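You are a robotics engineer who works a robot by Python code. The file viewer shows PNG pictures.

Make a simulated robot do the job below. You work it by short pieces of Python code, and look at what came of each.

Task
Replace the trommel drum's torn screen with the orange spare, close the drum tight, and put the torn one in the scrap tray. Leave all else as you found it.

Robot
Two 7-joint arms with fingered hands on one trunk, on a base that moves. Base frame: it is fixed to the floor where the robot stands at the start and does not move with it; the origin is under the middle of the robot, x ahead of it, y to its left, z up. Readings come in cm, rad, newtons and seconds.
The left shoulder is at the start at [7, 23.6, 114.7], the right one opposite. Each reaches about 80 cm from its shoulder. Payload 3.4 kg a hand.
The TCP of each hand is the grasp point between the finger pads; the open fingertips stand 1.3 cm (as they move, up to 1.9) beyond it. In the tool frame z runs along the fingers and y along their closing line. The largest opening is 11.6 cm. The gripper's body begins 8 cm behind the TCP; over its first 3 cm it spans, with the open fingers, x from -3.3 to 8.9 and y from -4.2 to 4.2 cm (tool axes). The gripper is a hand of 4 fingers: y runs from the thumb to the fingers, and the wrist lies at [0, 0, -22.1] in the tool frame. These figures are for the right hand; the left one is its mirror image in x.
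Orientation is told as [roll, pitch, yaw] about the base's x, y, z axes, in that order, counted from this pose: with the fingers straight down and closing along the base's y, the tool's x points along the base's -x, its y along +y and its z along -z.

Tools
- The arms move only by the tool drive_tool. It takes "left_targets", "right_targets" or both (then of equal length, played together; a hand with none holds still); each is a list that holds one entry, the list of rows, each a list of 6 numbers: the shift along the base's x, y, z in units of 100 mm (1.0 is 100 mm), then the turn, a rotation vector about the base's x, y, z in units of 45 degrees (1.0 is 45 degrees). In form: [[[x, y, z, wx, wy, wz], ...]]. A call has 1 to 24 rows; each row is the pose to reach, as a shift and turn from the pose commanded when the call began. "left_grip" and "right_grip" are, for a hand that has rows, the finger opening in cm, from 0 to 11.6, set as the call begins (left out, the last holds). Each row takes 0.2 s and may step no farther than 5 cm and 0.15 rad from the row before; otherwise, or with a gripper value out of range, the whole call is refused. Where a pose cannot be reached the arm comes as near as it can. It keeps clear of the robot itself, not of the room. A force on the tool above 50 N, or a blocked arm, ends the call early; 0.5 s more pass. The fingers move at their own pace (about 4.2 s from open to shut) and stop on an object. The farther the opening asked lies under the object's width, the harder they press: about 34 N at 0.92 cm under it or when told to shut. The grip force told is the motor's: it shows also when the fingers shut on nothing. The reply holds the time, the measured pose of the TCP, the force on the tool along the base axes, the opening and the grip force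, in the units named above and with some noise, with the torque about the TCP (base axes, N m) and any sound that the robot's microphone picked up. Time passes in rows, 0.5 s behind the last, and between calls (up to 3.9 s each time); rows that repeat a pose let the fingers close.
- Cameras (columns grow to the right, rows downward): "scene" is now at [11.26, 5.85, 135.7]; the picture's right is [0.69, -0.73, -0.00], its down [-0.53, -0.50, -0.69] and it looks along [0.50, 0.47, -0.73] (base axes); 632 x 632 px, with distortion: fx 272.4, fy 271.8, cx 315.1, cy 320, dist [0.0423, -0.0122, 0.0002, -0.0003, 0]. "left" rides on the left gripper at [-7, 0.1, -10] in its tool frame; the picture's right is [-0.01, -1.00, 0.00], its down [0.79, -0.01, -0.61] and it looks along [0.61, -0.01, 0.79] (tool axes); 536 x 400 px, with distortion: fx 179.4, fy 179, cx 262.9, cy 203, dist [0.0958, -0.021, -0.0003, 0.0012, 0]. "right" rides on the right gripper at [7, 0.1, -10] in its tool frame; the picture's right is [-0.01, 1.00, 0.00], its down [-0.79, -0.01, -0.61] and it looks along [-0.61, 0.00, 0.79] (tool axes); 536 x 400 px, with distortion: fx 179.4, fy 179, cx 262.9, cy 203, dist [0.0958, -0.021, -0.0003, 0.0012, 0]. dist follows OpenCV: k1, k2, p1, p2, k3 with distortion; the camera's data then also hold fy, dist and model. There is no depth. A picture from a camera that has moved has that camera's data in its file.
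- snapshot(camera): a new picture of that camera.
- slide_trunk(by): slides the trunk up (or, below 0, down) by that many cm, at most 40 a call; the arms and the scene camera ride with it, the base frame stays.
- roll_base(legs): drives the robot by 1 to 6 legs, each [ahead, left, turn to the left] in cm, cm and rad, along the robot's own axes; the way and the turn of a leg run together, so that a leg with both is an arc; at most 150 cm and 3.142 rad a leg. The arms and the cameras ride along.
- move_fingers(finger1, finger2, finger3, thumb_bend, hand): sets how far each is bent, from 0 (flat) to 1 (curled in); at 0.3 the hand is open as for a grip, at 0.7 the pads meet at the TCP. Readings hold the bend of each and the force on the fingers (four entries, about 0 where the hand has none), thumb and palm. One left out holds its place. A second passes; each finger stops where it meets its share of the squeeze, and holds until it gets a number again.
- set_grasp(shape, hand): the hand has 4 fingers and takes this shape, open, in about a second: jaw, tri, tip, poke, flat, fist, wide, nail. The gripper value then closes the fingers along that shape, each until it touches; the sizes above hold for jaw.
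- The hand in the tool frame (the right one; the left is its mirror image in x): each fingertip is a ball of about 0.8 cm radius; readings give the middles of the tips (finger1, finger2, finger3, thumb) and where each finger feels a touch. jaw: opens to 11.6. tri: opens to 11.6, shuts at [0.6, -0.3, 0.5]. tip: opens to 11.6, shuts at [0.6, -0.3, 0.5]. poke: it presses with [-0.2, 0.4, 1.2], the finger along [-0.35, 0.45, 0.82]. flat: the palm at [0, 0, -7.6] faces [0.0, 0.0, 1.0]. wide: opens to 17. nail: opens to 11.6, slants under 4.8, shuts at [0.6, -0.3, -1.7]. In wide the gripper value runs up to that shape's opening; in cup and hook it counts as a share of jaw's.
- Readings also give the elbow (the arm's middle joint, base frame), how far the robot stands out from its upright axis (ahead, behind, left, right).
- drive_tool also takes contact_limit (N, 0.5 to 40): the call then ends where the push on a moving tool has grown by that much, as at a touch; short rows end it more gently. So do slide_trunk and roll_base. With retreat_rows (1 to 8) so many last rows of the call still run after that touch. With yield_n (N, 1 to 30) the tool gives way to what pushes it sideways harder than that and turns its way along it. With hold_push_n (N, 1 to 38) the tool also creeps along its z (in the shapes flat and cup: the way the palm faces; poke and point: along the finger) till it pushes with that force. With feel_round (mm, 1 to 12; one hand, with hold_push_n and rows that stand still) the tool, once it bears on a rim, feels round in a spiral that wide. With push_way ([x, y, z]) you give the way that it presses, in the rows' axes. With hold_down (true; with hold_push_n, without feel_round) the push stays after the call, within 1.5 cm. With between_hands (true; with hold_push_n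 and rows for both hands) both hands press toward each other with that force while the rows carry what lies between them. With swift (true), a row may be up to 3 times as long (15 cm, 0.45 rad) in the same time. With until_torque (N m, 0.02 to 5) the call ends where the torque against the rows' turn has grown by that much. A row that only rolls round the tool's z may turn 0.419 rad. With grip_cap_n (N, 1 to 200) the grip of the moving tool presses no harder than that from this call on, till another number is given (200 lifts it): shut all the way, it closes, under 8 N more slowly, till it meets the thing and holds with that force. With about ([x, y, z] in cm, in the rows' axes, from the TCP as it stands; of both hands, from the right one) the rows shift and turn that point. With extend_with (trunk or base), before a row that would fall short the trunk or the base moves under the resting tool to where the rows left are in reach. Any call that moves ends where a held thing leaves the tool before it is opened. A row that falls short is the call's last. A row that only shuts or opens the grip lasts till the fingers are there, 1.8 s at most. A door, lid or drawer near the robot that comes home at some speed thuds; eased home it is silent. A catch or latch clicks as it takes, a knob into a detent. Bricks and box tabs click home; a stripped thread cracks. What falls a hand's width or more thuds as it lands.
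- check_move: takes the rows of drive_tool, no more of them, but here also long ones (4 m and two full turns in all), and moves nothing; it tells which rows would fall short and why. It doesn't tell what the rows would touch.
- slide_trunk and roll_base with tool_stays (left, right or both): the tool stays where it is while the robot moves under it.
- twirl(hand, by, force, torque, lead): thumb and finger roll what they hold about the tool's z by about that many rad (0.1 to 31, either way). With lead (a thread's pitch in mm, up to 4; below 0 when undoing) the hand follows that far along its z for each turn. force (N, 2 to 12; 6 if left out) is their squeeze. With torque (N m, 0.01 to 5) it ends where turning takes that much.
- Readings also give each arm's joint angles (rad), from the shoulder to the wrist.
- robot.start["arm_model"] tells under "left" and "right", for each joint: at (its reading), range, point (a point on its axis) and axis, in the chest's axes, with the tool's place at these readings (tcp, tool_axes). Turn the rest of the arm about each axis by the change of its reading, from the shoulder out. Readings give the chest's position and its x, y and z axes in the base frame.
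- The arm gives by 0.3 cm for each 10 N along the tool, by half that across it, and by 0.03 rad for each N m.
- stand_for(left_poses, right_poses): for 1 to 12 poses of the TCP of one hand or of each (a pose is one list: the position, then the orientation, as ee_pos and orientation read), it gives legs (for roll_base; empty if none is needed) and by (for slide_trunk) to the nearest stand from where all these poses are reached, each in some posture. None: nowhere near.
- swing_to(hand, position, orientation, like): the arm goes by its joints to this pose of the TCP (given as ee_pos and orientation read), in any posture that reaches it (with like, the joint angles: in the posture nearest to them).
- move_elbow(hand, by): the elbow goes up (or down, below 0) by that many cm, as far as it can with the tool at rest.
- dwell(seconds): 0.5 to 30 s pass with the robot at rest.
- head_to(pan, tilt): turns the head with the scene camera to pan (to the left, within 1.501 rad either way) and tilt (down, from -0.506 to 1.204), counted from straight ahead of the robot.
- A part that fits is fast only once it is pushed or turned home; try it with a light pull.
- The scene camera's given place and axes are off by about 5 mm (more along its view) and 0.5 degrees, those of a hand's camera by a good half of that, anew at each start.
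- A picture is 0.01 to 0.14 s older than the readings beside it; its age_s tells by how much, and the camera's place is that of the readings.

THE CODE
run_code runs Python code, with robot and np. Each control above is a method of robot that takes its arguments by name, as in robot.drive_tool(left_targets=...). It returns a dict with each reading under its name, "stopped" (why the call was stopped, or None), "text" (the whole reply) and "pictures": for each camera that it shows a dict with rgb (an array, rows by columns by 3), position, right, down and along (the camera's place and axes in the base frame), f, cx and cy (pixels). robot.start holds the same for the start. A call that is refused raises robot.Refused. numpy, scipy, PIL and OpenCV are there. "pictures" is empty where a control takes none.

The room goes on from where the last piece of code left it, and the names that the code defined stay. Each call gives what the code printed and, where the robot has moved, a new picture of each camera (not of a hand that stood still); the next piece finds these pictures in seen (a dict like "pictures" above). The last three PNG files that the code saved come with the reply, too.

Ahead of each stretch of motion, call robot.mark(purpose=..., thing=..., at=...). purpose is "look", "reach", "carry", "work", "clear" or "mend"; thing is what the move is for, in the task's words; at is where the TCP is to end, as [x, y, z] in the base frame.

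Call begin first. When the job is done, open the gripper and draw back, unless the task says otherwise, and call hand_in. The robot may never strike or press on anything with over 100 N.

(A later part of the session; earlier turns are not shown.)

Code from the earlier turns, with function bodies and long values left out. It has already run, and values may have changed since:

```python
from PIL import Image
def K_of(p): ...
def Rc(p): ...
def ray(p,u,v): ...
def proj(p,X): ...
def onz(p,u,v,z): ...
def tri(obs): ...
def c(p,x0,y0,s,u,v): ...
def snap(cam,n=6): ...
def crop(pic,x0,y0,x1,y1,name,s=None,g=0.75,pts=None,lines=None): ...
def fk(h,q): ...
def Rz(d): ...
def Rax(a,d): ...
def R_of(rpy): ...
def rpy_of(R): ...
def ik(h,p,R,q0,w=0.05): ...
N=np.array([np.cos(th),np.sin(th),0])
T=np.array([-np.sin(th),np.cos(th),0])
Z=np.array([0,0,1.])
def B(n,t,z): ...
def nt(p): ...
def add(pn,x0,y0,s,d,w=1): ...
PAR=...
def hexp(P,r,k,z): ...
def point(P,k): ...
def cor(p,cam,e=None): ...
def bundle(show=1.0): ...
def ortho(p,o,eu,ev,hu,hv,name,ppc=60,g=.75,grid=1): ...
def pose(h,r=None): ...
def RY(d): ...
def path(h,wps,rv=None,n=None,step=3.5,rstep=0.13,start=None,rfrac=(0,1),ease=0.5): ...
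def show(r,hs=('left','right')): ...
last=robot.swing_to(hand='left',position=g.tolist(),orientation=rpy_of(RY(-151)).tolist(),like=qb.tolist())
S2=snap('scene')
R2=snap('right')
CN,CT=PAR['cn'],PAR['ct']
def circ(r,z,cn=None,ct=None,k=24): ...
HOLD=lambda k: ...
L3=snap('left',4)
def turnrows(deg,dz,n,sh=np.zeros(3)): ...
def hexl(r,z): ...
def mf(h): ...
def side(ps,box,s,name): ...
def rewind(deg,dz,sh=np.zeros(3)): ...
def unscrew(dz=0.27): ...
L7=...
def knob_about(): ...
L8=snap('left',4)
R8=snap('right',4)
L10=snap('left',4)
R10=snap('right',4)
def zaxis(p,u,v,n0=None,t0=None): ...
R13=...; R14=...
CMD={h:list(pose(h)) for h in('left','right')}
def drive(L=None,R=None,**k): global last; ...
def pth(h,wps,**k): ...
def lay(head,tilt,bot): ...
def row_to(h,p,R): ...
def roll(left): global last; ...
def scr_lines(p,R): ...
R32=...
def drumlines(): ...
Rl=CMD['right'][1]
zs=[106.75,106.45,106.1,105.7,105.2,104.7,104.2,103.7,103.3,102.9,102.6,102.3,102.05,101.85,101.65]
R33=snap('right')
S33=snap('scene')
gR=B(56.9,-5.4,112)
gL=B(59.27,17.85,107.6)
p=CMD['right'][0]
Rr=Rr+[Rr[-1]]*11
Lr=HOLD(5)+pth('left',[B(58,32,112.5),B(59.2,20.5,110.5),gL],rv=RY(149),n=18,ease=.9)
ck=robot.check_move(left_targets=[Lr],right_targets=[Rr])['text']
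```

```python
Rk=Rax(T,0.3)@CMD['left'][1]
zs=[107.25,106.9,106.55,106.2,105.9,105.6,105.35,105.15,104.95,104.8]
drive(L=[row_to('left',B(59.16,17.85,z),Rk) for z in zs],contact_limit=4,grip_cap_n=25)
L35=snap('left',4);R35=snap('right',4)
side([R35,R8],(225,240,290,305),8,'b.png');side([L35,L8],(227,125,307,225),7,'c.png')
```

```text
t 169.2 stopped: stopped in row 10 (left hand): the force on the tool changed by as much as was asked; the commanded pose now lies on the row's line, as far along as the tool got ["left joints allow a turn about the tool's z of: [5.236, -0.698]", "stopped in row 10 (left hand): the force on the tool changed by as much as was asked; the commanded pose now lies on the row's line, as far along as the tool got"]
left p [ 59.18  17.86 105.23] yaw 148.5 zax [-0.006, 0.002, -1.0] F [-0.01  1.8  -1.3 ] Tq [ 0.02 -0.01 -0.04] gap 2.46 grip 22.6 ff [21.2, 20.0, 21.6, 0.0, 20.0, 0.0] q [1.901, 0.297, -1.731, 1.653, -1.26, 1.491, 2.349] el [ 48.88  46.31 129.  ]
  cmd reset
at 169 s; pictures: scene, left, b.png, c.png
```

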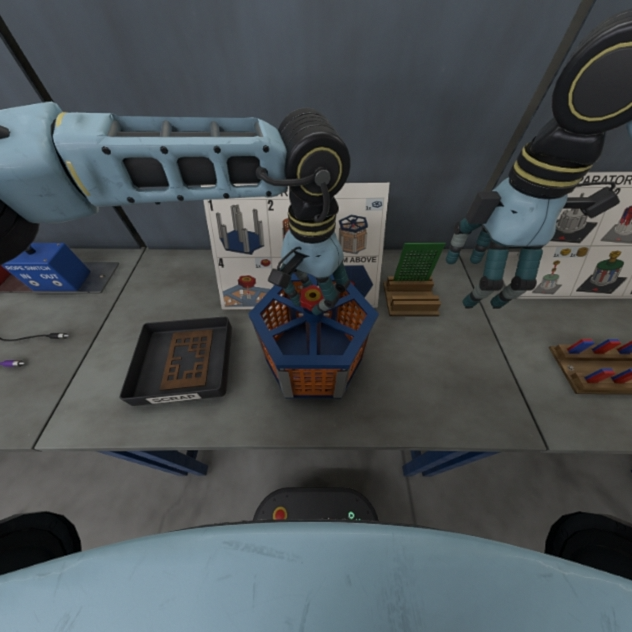

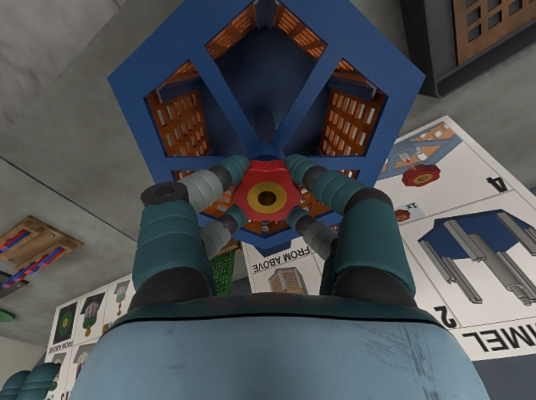

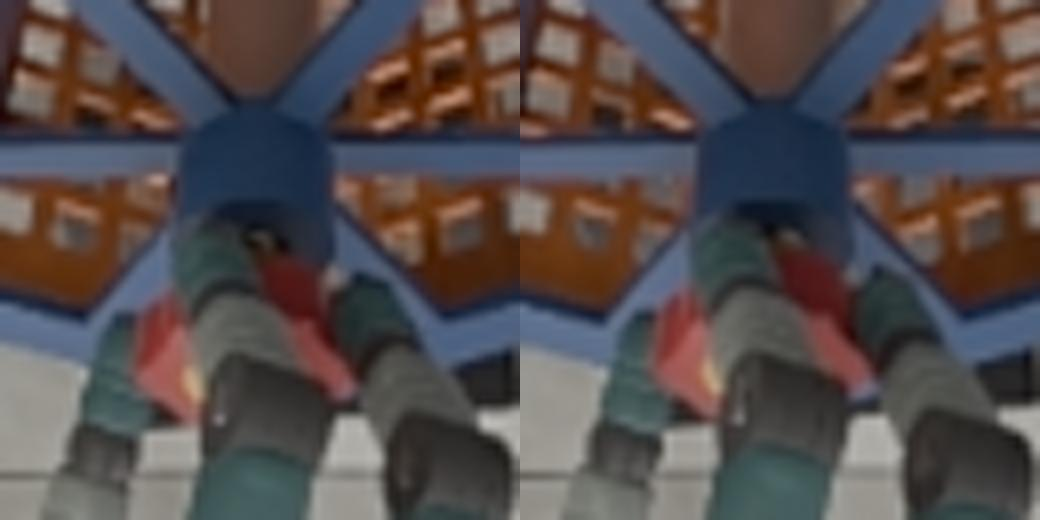

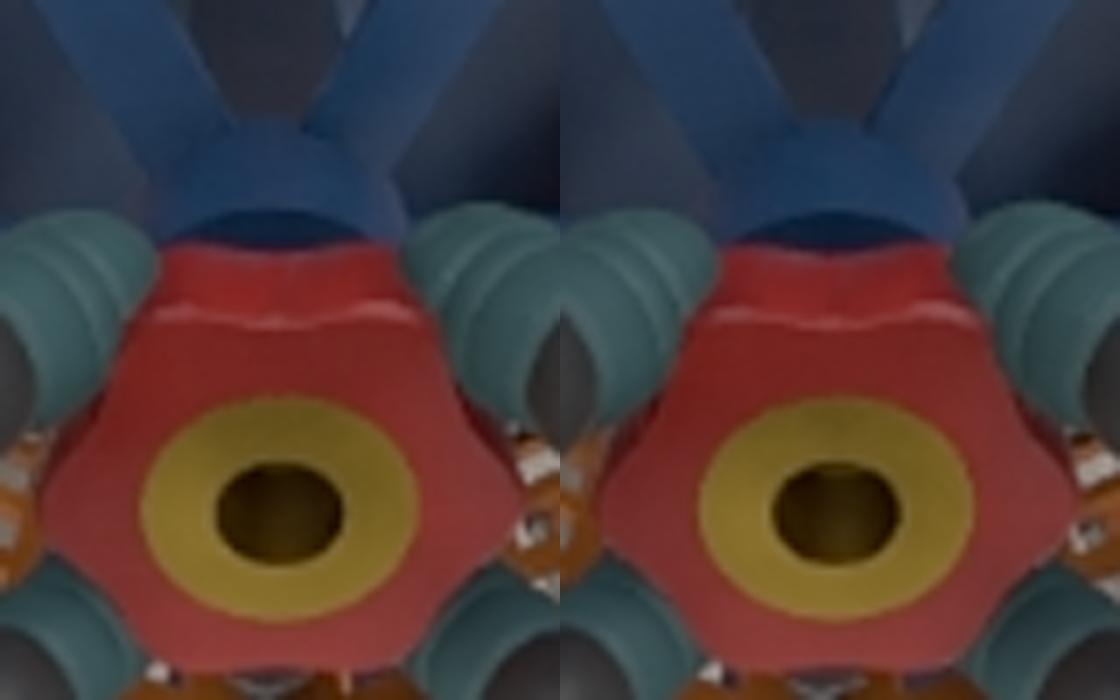

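```python
robot.mark(purpose='work',thing='drum knob',at=B(59.2,17.87,104.6).tolist())
def screw(close=True,tq=0.6,push=0.12,sh=np.zeros(3)):
    rows=np.array(turnrows(-300,-0.13,13,sh));rows[:,2]-=push/10;rows=rows.tolist()
    k=dict(left_grip=0.0) if close else {}
    return drive(L=(HOLD(1) if close else [])+rows+[rows[-1]],until_torque=tq,**k)
screw(False,push=0.16,sh=T*0.04);back=1
L36=snap('left',4);R36=snap('right',4)
side([R35,R36],(225,240,290,305),8,'b.png');side([L35,L36],(227,125,307,225),7,'c.png')
```

```text
t 172.7 stopped: None ["left joints allow a turn about the tool's z of: [0.0, -5.934]"]
left p [ 59.24  17.81 105.08] yaw -150.8 zax [-0.002, -0.002, -1.0] F [2.83 1.46 3.4 ] Tq [ 0.03 -0.    0.05] gap 2.47 grip 24.7 ff [24.6, 24.4, 25.0, 0.0, 23.5, 0.0] q [1.672, 0.312, -1.487, 1.662, -1.464, 1.672, -2.838] el [ 49.75  46.94 123.73]
  cmd [ 59.18  17.9  104.94] meas-cmd [ 0.06 -0.08  0.14] meanF [2.83 1.46 3.4 ]
at 173 s; pictures: scene, left, b.png, c.png
```

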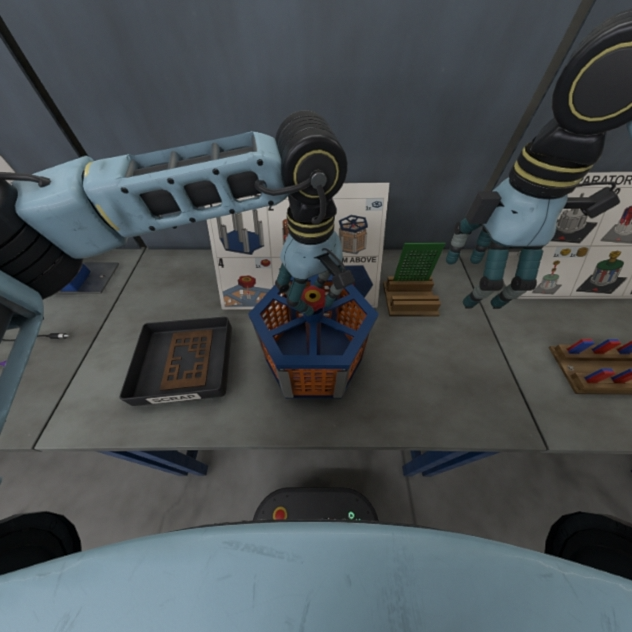

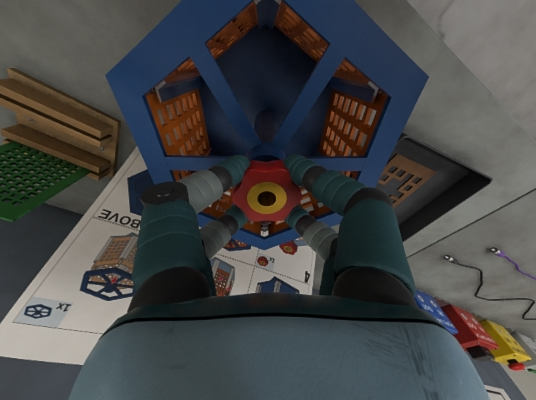

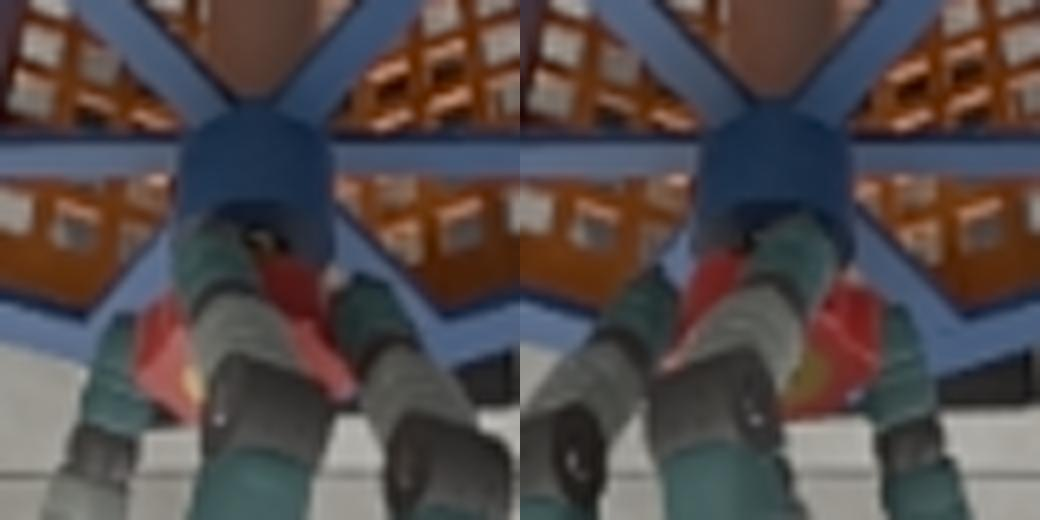

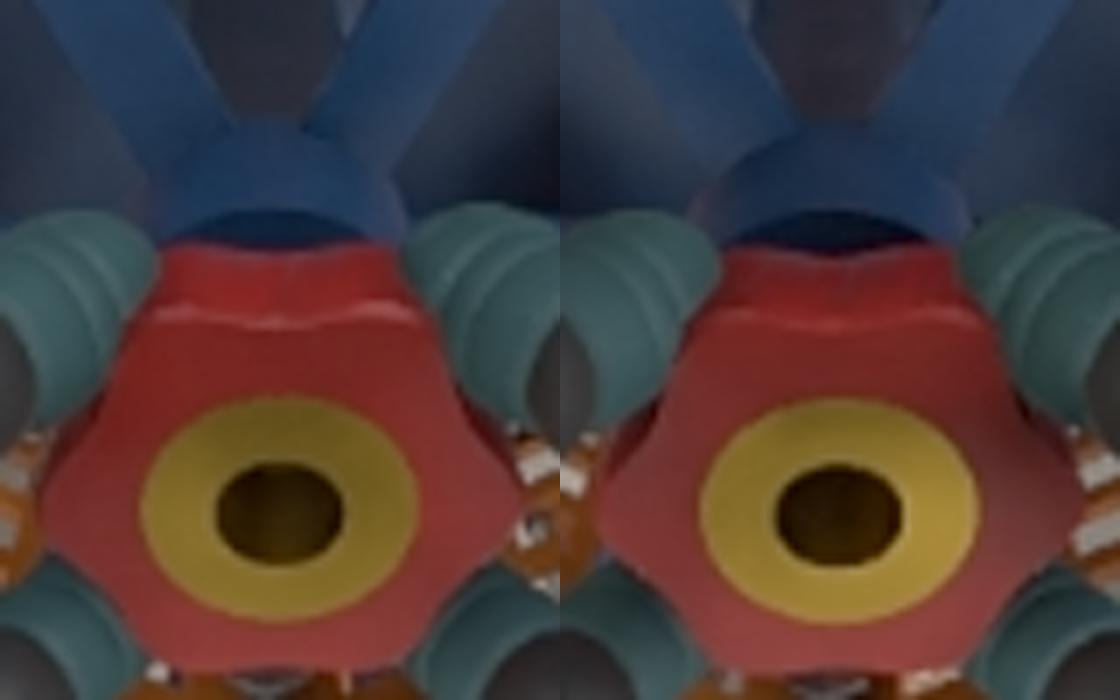

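```python
for i in range(2):
    rewind(300,0.14 if i==0 else 0.1,sh=N*0.05 if i==0 else np.zeros(3))
    if last['stopped']:break
    screw(push=0.1);back+=1
    if last['stopped']:break
L37=snap('left',4);R37=snap('right',4)
side([R36,R37],(225,240,290,305),8,'b.png');side([L37,L7],(227,125,307,225),7,'c.png')
```

```text
t 177.3 stopped: None ["left joints allow a turn about the tool's z of: [5.236, -0.698]"]
left p [ 59.25  17.76 105.08] yaw 149.1 zax [-0.003, 0.002, -1.0] F [ 0.56 -0.83 -0.5 ] Tq [ 0.03 -0.    0.02] gap 5.1 grip 0.0 ff [0.1, 0.1, 0.1, 0.0, 0.0, 0.0] q [1.888, 0.298, -1.726, 1.655, -1.272, 1.492, 2.361] el [ 49.19  46.31 128.91]
  cmd [ 59.23  17.9  105.08] meas-cmd [ 0.02 -0.14  0.  ] meanF [ 0.56 -0.83 -0.5 ]
t 182.4 stopped: None ["left joints allow a turn about the tool's z of: [0.0, -5.934]"]
left p [ 59.24  17.85 104.76] yaw -151.2 zax [0.001, -0.004, -1.0] F [0.62 1.8  0.9 ] Tq [-0.   -0.03  0.05] gap 2.58 grip 24.5 ff [22.5, 22.5, 22.6, 0.0, 23.0, 0.1] q [1.669, 0.314, -1.489, 1.663, -1.47, 1.669, -2.841] el [ 50.29  47.05 123.55]
  cmd [ 59.23  17.9  104.85] meas-cmd [ 0.01 -0.05 -0.09] meanF [0.62 1.8  0.9 ]
t 186.6 stopped: None ["left joints allow a turn about the tool's z of: [5.236, -0.698]"]
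left p [ 59.3   17.82 104.85] yaw 149.3 zax [0.001, 0.002, -1.0] F [-0.16  0.16  0.2 ] Tq [-0.02 -0.02  0.03] gap 5.01 grip 0.1 ff [0.0, 0.0, 0.0, 0.0, 0.0, 0.1] q [1.878, 0.302, -1.719, 1.66, -1.286, 1.494, 2.367] el [ 49.17  46.63 128.73]
  cmd [ 59.23  17.9  104.95] meas-cmd [ 0.08 -0.07 -0.1 ] meanF [-0.16  0.16  0.2 ]
t 191.3 stopped: None ["left joints allow a turn about the tool's z of: [0.0, -5.934]"]
left p [ 59.38  17.86 104.52] yaw -151.4 zax [-0.004, 0.0, -1.0] F [-0.83  2.82 -1.1 ] Tq [-0.02 -0.14  0.04] gap 2.23 grip 24.9 ff [24.9, 22.8, 24.7, 0.0, 23.7, 0.1] q [1.658, 0.307, -1.485, 1.655, -1.477, 1.676, -2.845] el [ 50.    46.49 123.61]
  cmd [ 59.23  17.9  104.72] meas-cmd [ 0.15 -0.04 -0.2 ] meanF [-0.83  2.82 -1.1 ]
at 191 s; pictures: scene, left, b.png, c.png
```

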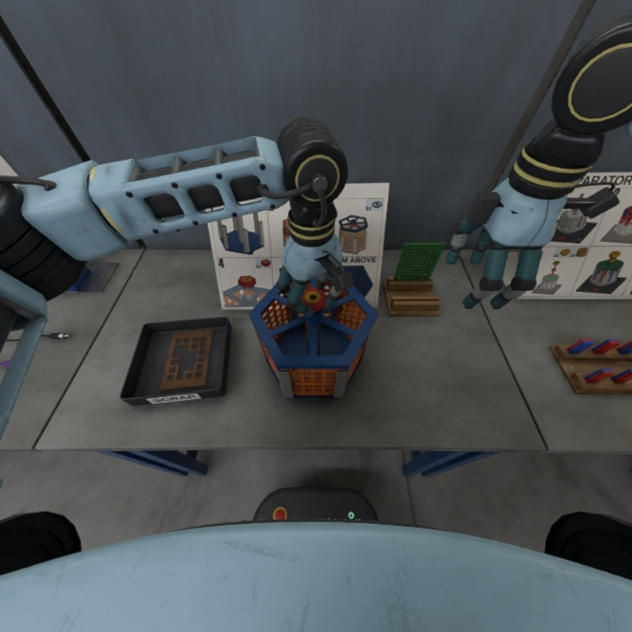

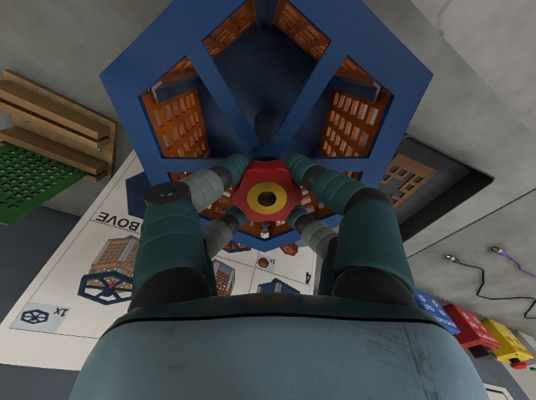

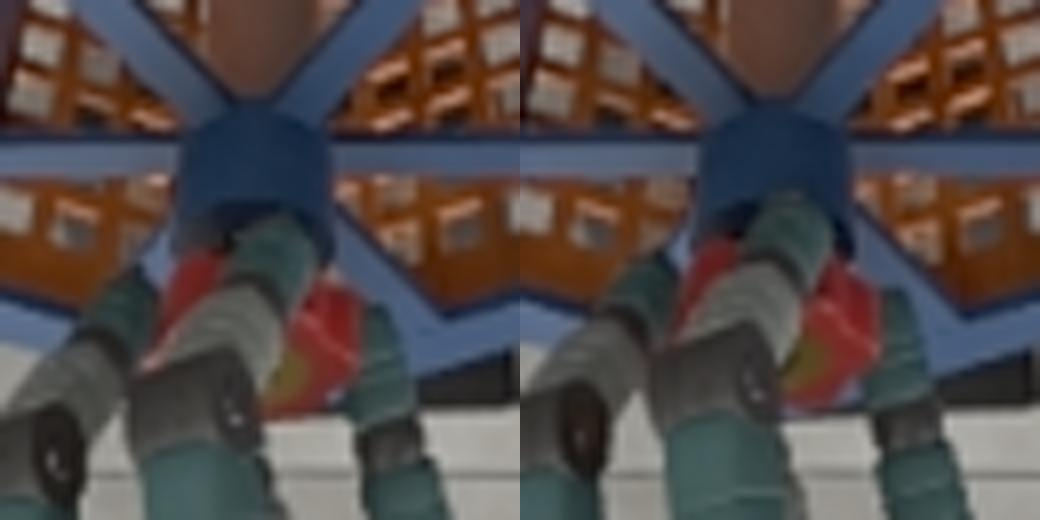

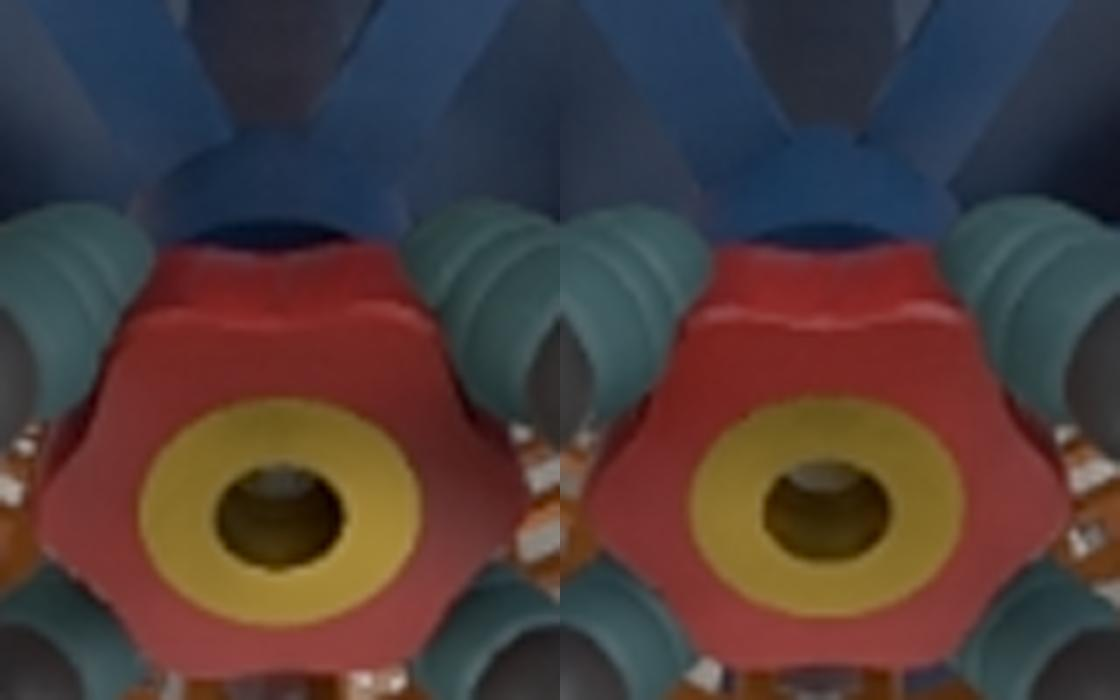

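```python
rewind(300,0.15,sh=T*0.03)
screw(push=0.1,tq=0.35);back+=1
if last['stopped'] is None:
    L38=snap('left',4)
    rewind(300,0.12)
    ang=np.cumsum([23]*6+[18,15,12]+[9]*13);print(ang[-1])
    rows=[[0,0,-(0.08+0.13*a/300)/10,0,0,-a/45] for a in ang]
    drive(L=HOLD(1)+rows,left_grip=0.0,until_torque=0.3,grip_cap_n=34);back+=1
    print(last['left_fingertips'],last.get('left_touch'))
L39=snap('left',4);R39=snap('right',4)
side([R37,R39],(225,240,290,305),8,'b.png');side([L39,L3],(227,125,307,225),7,'c.png')
```

```text
t 195.5 stopped: None ["left joints allow a turn about the tool's z of: [5.236, -0.698]"]
left p [ 59.27  17.81 104.78] yaw 149.2 zax [-0.003, 0.005, -1.0] F [ 0.31 -0.32  0.4 ] Tq [ 0.03 -0.    0.02] gap 5.07 grip 0.1 ff [0.0, 0.0, 0.0, 0.0, 0.1, 0.1] q [1.874, 0.298, -1.716, 1.655, -1.286, 1.501, 2.365] el [ 49.27  46.3  128.68]
  cmd [ 59.23  17.93 104.87] meas-cmd [ 0.04 -0.12 -0.09] meanF [ 0.31 -0.32  0.4 ]
t 200.3 stopped: None ["left joints allow a turn about the tool's z of: [0.0, -5.934]"]
left p [ 59.24  17.94 104.6 ] yaw -151.1 zax [0.0, -0.002, -1.0] F [0.53 2.15 1.  ] Tq [-0.03 -0.01  0.07] gap 2.4 grip 25.0 ff [24.6, 22.8, 25.6, 0.1, 24.0, 0.1] q [1.658, 0.312, -1.484, 1.665, -1.48, 1.672, -2.838] el [ 50.19  46.78 123.48]
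  cmd [ 59.23  17.93 104.64] meas-cmd [ 0.01  0.01 -0.04] meanF [0.53 2.15 1.  ]
t 204.6 stopped: None ["left joints allow a turn about the tool's z of: [5.236, -0.698]"]
left p [ 59.26  17.81 104.83] yaw 149.0 zax [-0.004, 0.006, -1.0] F [ 0.22  0.35 -0.2 ] Tq [-0.    0.02 -0.01] gap 4.99 grip 0.0 ff [0.0, 0.0, 0.0, 0.0, 0.1, 0.0] q [1.869, 0.302, -1.712, 1.656, -1.293, 1.503, 2.363] el [ 48.91  46.59 128.56]
  cmd [ 59.23  17.93 104.76] meas-cmd [ 0.03 -0.12  0.07] meanF [ 0.22  0.35 -0.2 ]
300
t 211.0 stopped: stopped in row 23 (left hand): the torque grew by the amount asked; the commanded pose is now the measured one ["left joints allow a turn about the tool's z of: [0.175, -5.76]", 'stopped in row 23 (left hand): the torque grew by the amount asked; the commanded pose is now the measured one']
left p [ 59.18  17.92 104.56] yaw -142.1 zax [-0.009, 0.002, -1.0] F [-0.8   2.28  1.1 ] Tq [ 0.04  0.07 -0.48] gap 2.27 grip 34.2 ff [34.2, 34.0, 35.8, 0.0, 37.5, 0.0] q [1.648, 0.311, -1.477, 1.658, -1.482, 1.684, -2.684] el [ 50.29  46.79 123.16]
  cmd reset
[[-1.84, 1.79, 0.41], [1.89, 1.79, 0.38], [1.88, -1.71, 0.37], [-1.82, -1.67, 0.42]] [[-1.51, 1.48, 0.41], [1.68, 1.41, 0.46], [1.55, -1.36, 0.44], [-1.62, -1.34, 0.46]]
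at 211 s; pictures: scene, left, b.png, c.png
```

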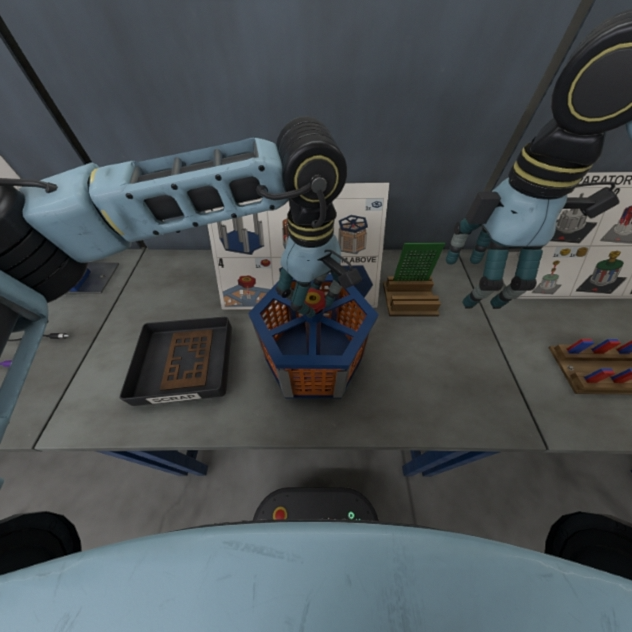

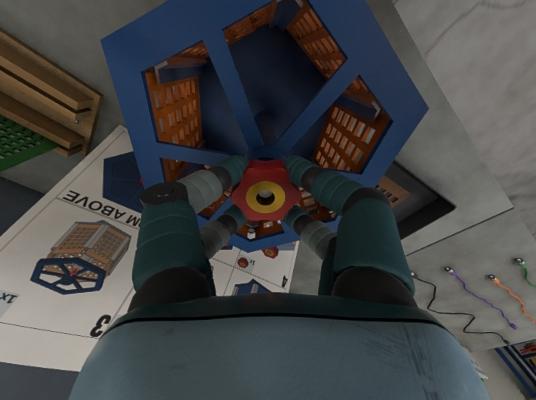

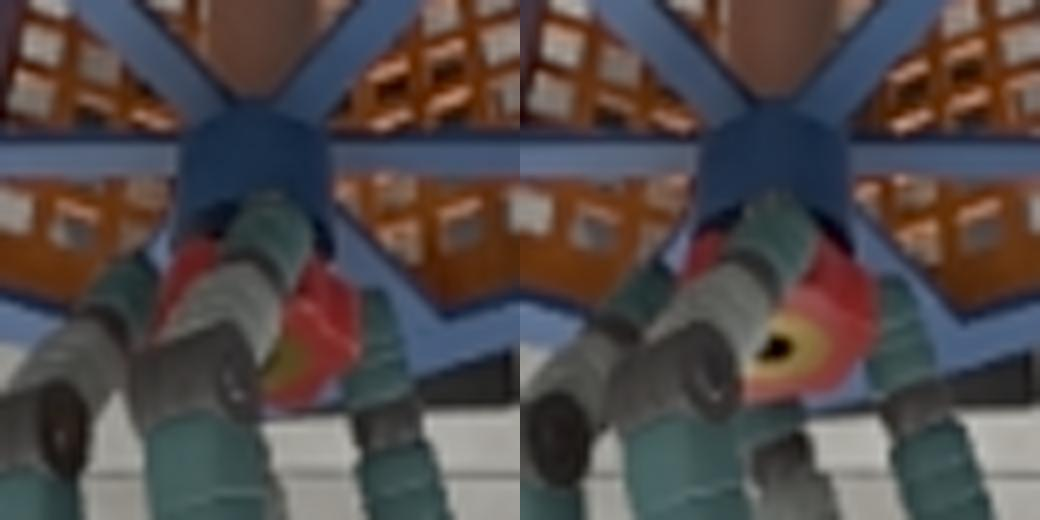

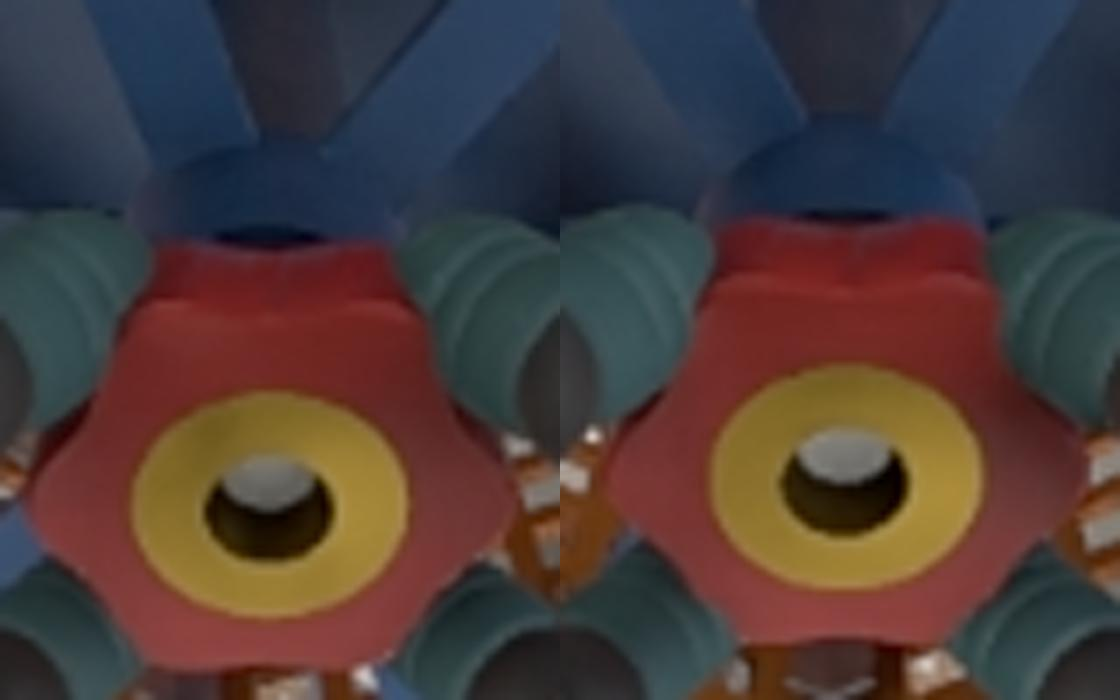

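```python
rows=turnrows(-10.5,0,12);drive(L=rows+[rows[-1]],until_torque=1.25);print(last['left_fingertips'],last.get('left_touch'))
L40=snap('left',4)
ims=[ortho(cor(p,'left'),B(CN,CT,105),-T,-N,3.5,3.5,None,60) for p in(L3,L39,L40)]
Image.fromarray(np.hstack(ims)).save('a.png')
crop(cor(L40,'left'),90,0,450,260,'b.png',3,lines=hexl(PAR['rl'],PAR['zl']))
```

```text
t 215.1 stopped: None ["left joints allow a turn about the tool's z of: [0.0, -5.934]"]
left p [ 59.21  17.93 104.56] yaw -151.0 zax [-0.004, 0.003, -1.0] F [-1.51  1.15  0.6 ] Tq [0.1  0.11 0.78] gap 2.26 grip 33.9 ff [33.9, 34.6, 34.0, 0.1, 35.8, 0.1] q [1.644, 0.309, -1.473, 1.658, -1.487, 1.686, -2.838] el [ 50.03  46.72 122.91]
  cmd [ 59.18  17.92 104.56] meas-cmd [0.03 0.01 0.  ] meanF [-1.51  1.15  0.6 ]
[[-1.84, 1.79, 0.41], [1.91, 1.71, 0.32], [1.9, -1.85, 0.45], [-1.91, -1.64, 0.37]] [[-1.75, 1.45, 0.39], [1.55, 1.28, 0.32], [1.65, -1.33, 0.44], [-1.64, -1.28, 0.31]]
at 215 s; pictures: scene, left, a.png, b.png
```

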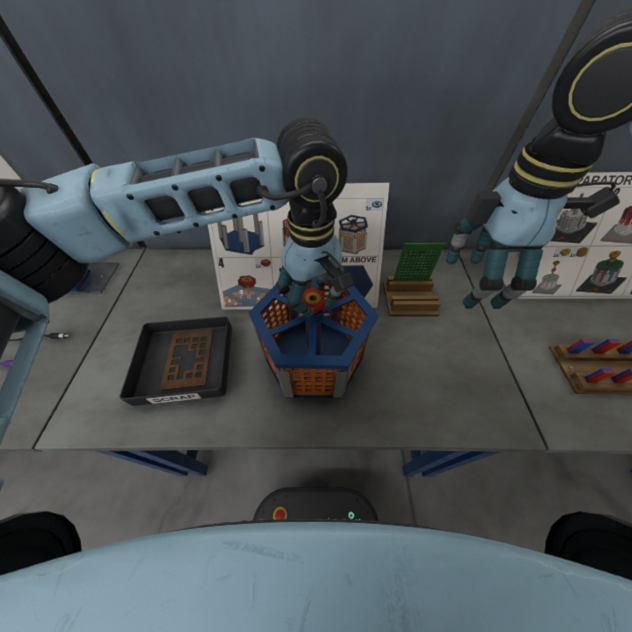

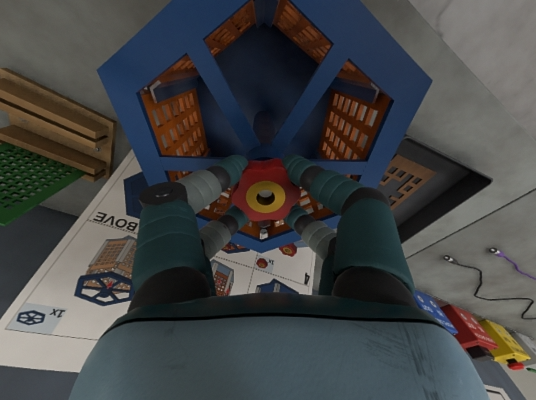

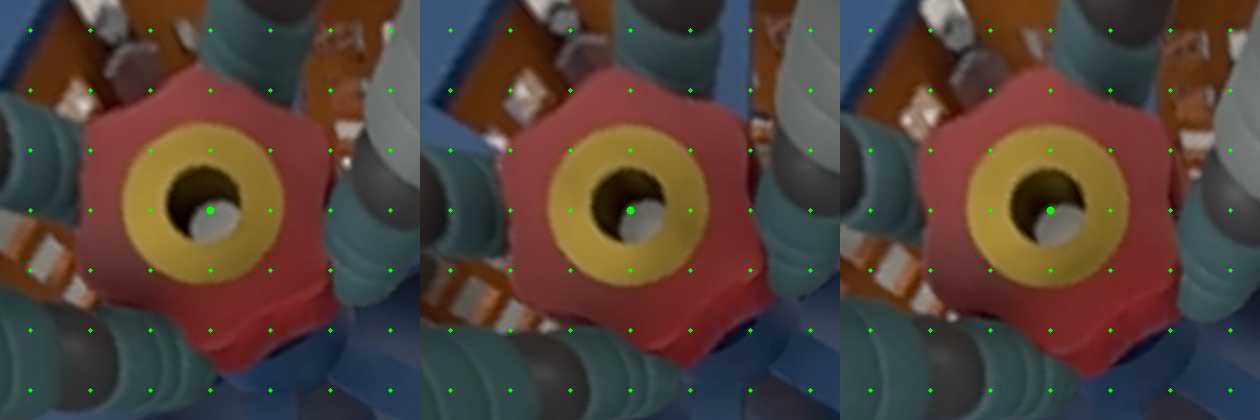

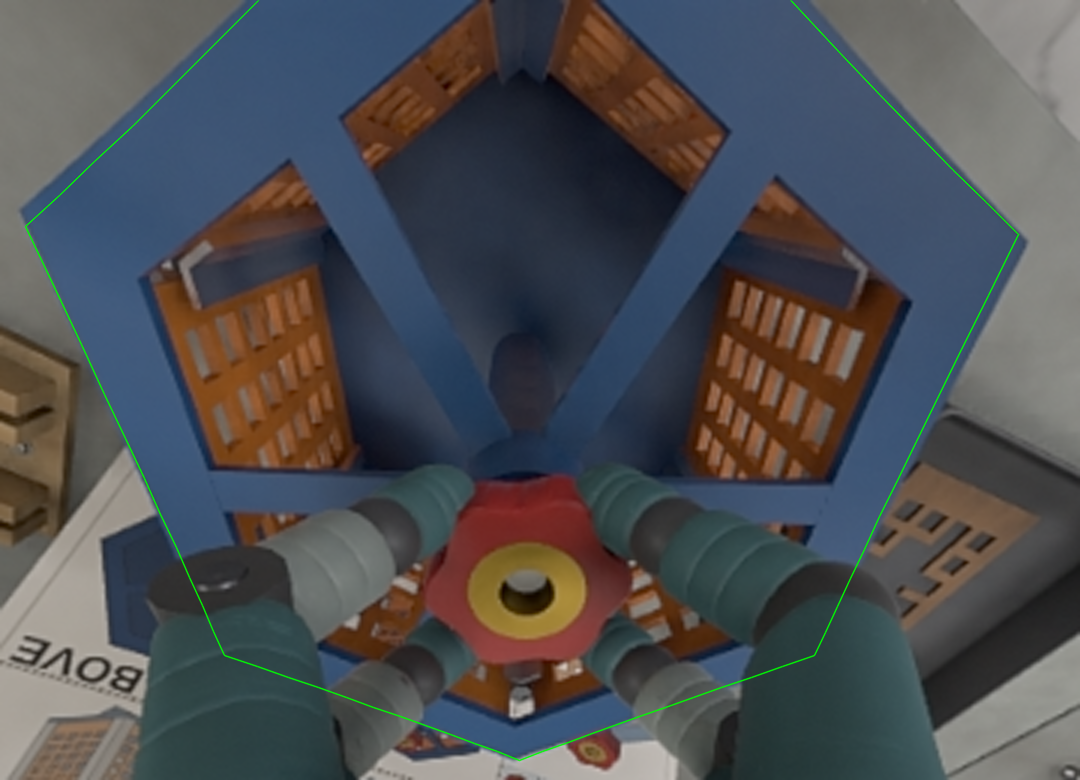

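```python
g=B(52,42,114)
robot.mark(purpose='clear',thing='drum knob',at=g.tolist())
drive(L=HOLD(1),left_grip=5.5)
p=CMD['left'][0]
rows=pth('left',[p+Z*4,B(58.5,22,112),g],rv=Z*np.radians(60),n=13,ease=.9,rfrac=(0.25,1))
ck=robot.check_move(left_targets=[rows])['text'];print(ck)
if 'every row' in ck: drive(L=rows,left_grip=9.0)
S41=snap('scene');R41=snap('right')
side([R41,R2],(190,160,330,300),4,'a.png');side([S41,S2],(245,265,385,405),4,'b.png');crop(S41,100,170,500,450,'c.png',3)
```

```text
t 216.4 stopped: None ["left joints allow a turn about the tool's z of: [0.0, -5.934]"]
left p [ 59.27  17.92 104.59] yaw -152.4 zax [-0.002, -0.001, -1.0] F [ 0.6 -0.1 -0.2] Tq [-0.01  0.    0.  ] gap 5.54 grip 0.1 ff [0.1, 0.0, 0.0, 0.0, 0.1, 0.0] q [1.644, 0.311, -1.473, 1.663, -1.491, 1.684, -2.861] el [ 50.25  46.79 123.02]
  cmd [ 59.18  17.92 104.56] meas-cmd [ 0.09 -0.    0.03] meanF [-0.4   1.06  0.66]
every row is in reach
left fingertips at the last pose, as now bent (base frame): [[39.5, 55.8, 113.6], [38.5, 59.4, 113.4], [31.6, 57.4, 113.5], [32.7, 53.7, 113.6]]
t 220.2 stopped: None ["left joints allow a turn about the tool's z of: [0.873, -5.236]"]
left p [ 51.83  41.87 113.9 ] yaw -92.1 zax [-0.005, -0.007, -1.0] F [0.1 0.6 0.3] Tq [-0.01  0.    0.  ] gap 8.95 grip 0.2 ff [0.1, 0.1, 0.0, 0.0, 0.0, 0.0] q [1.859, 1.176, -1.349, 2.159, -1.185, 1.901, -2.105] el [ 35.71  65.47 125.38]
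  cmd [ 52.  42. 114.] meas-cmd [-0.17 -0.13 -0.1 ] meanF [0.1 0.6 0.3]
at 220 s; pictures: scene, left, a.png, b.png, c.png
```

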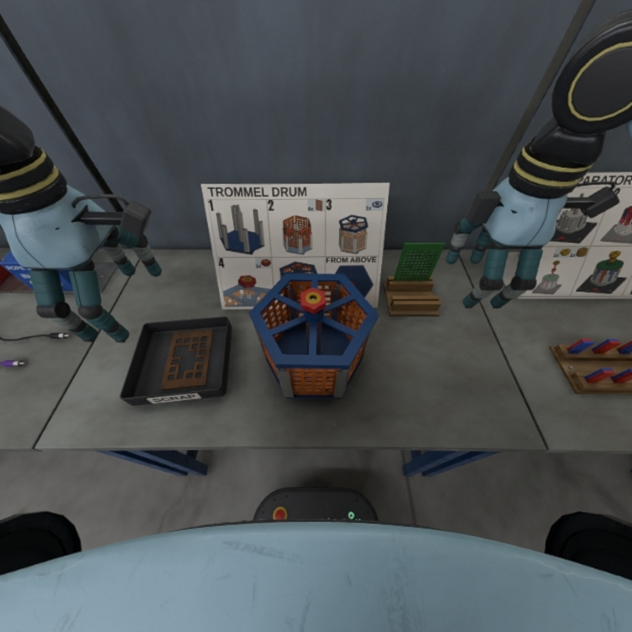

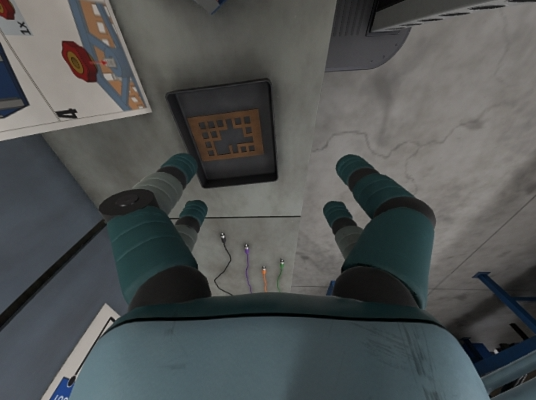

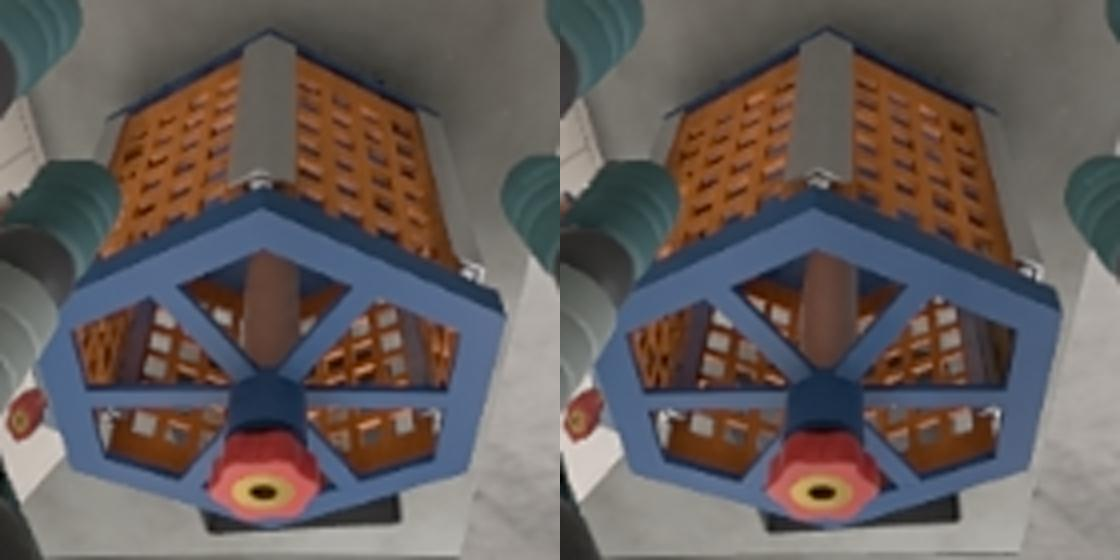

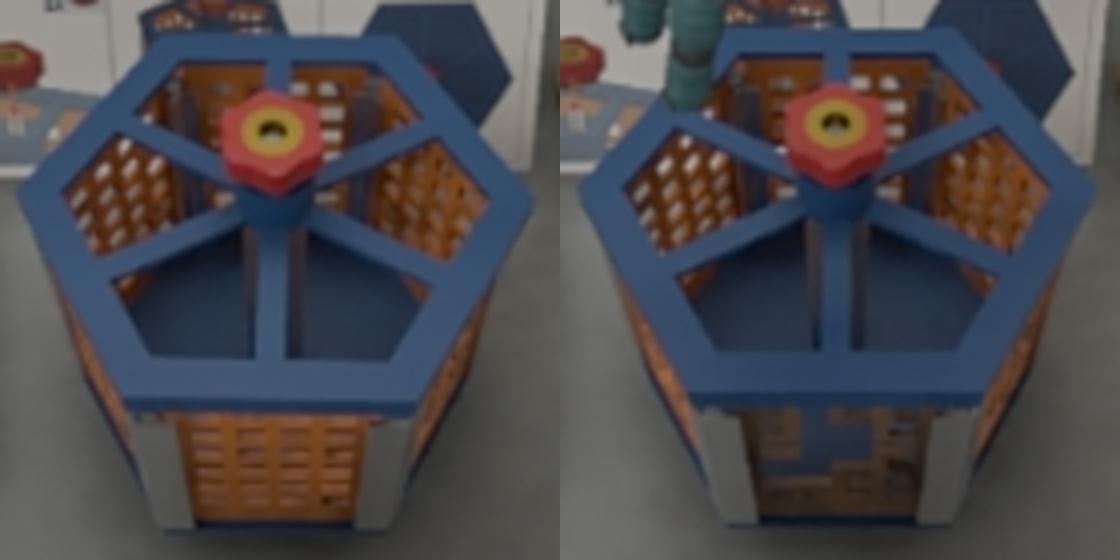

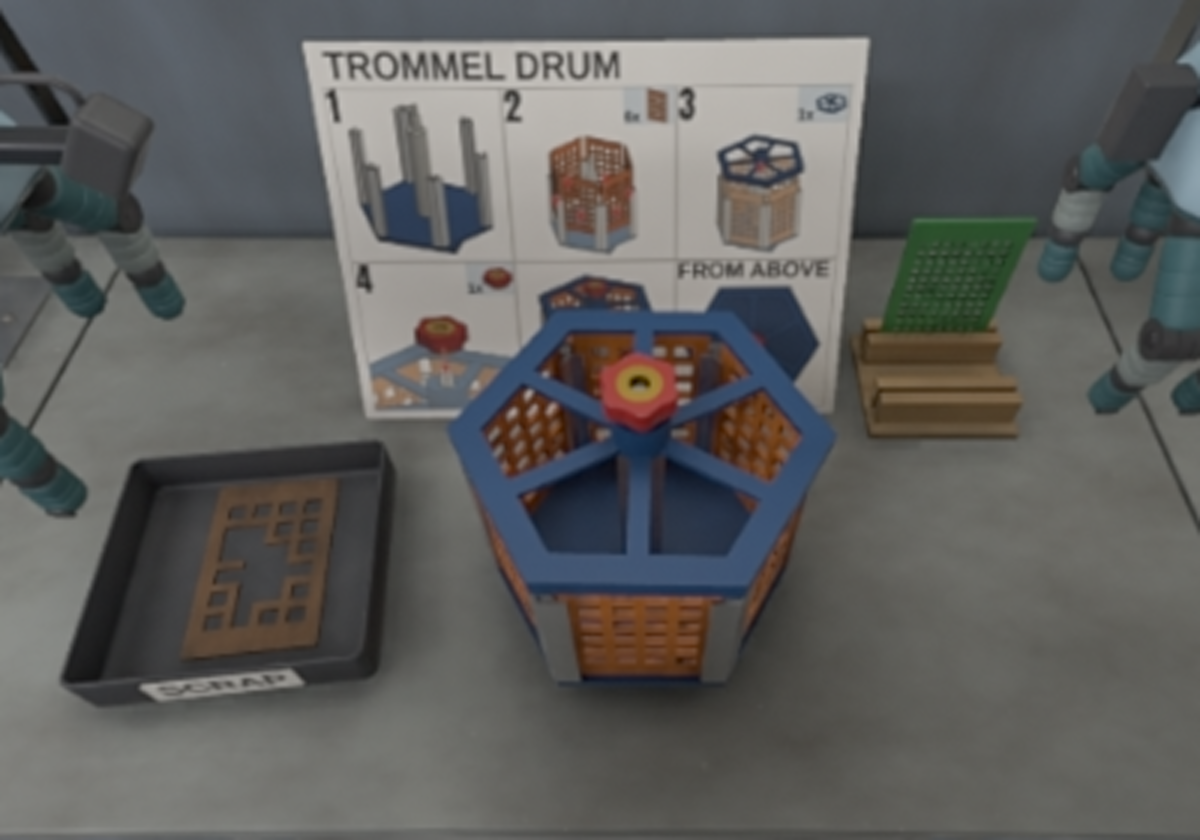

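Request:
hand_in()

```text
Handed in.
```

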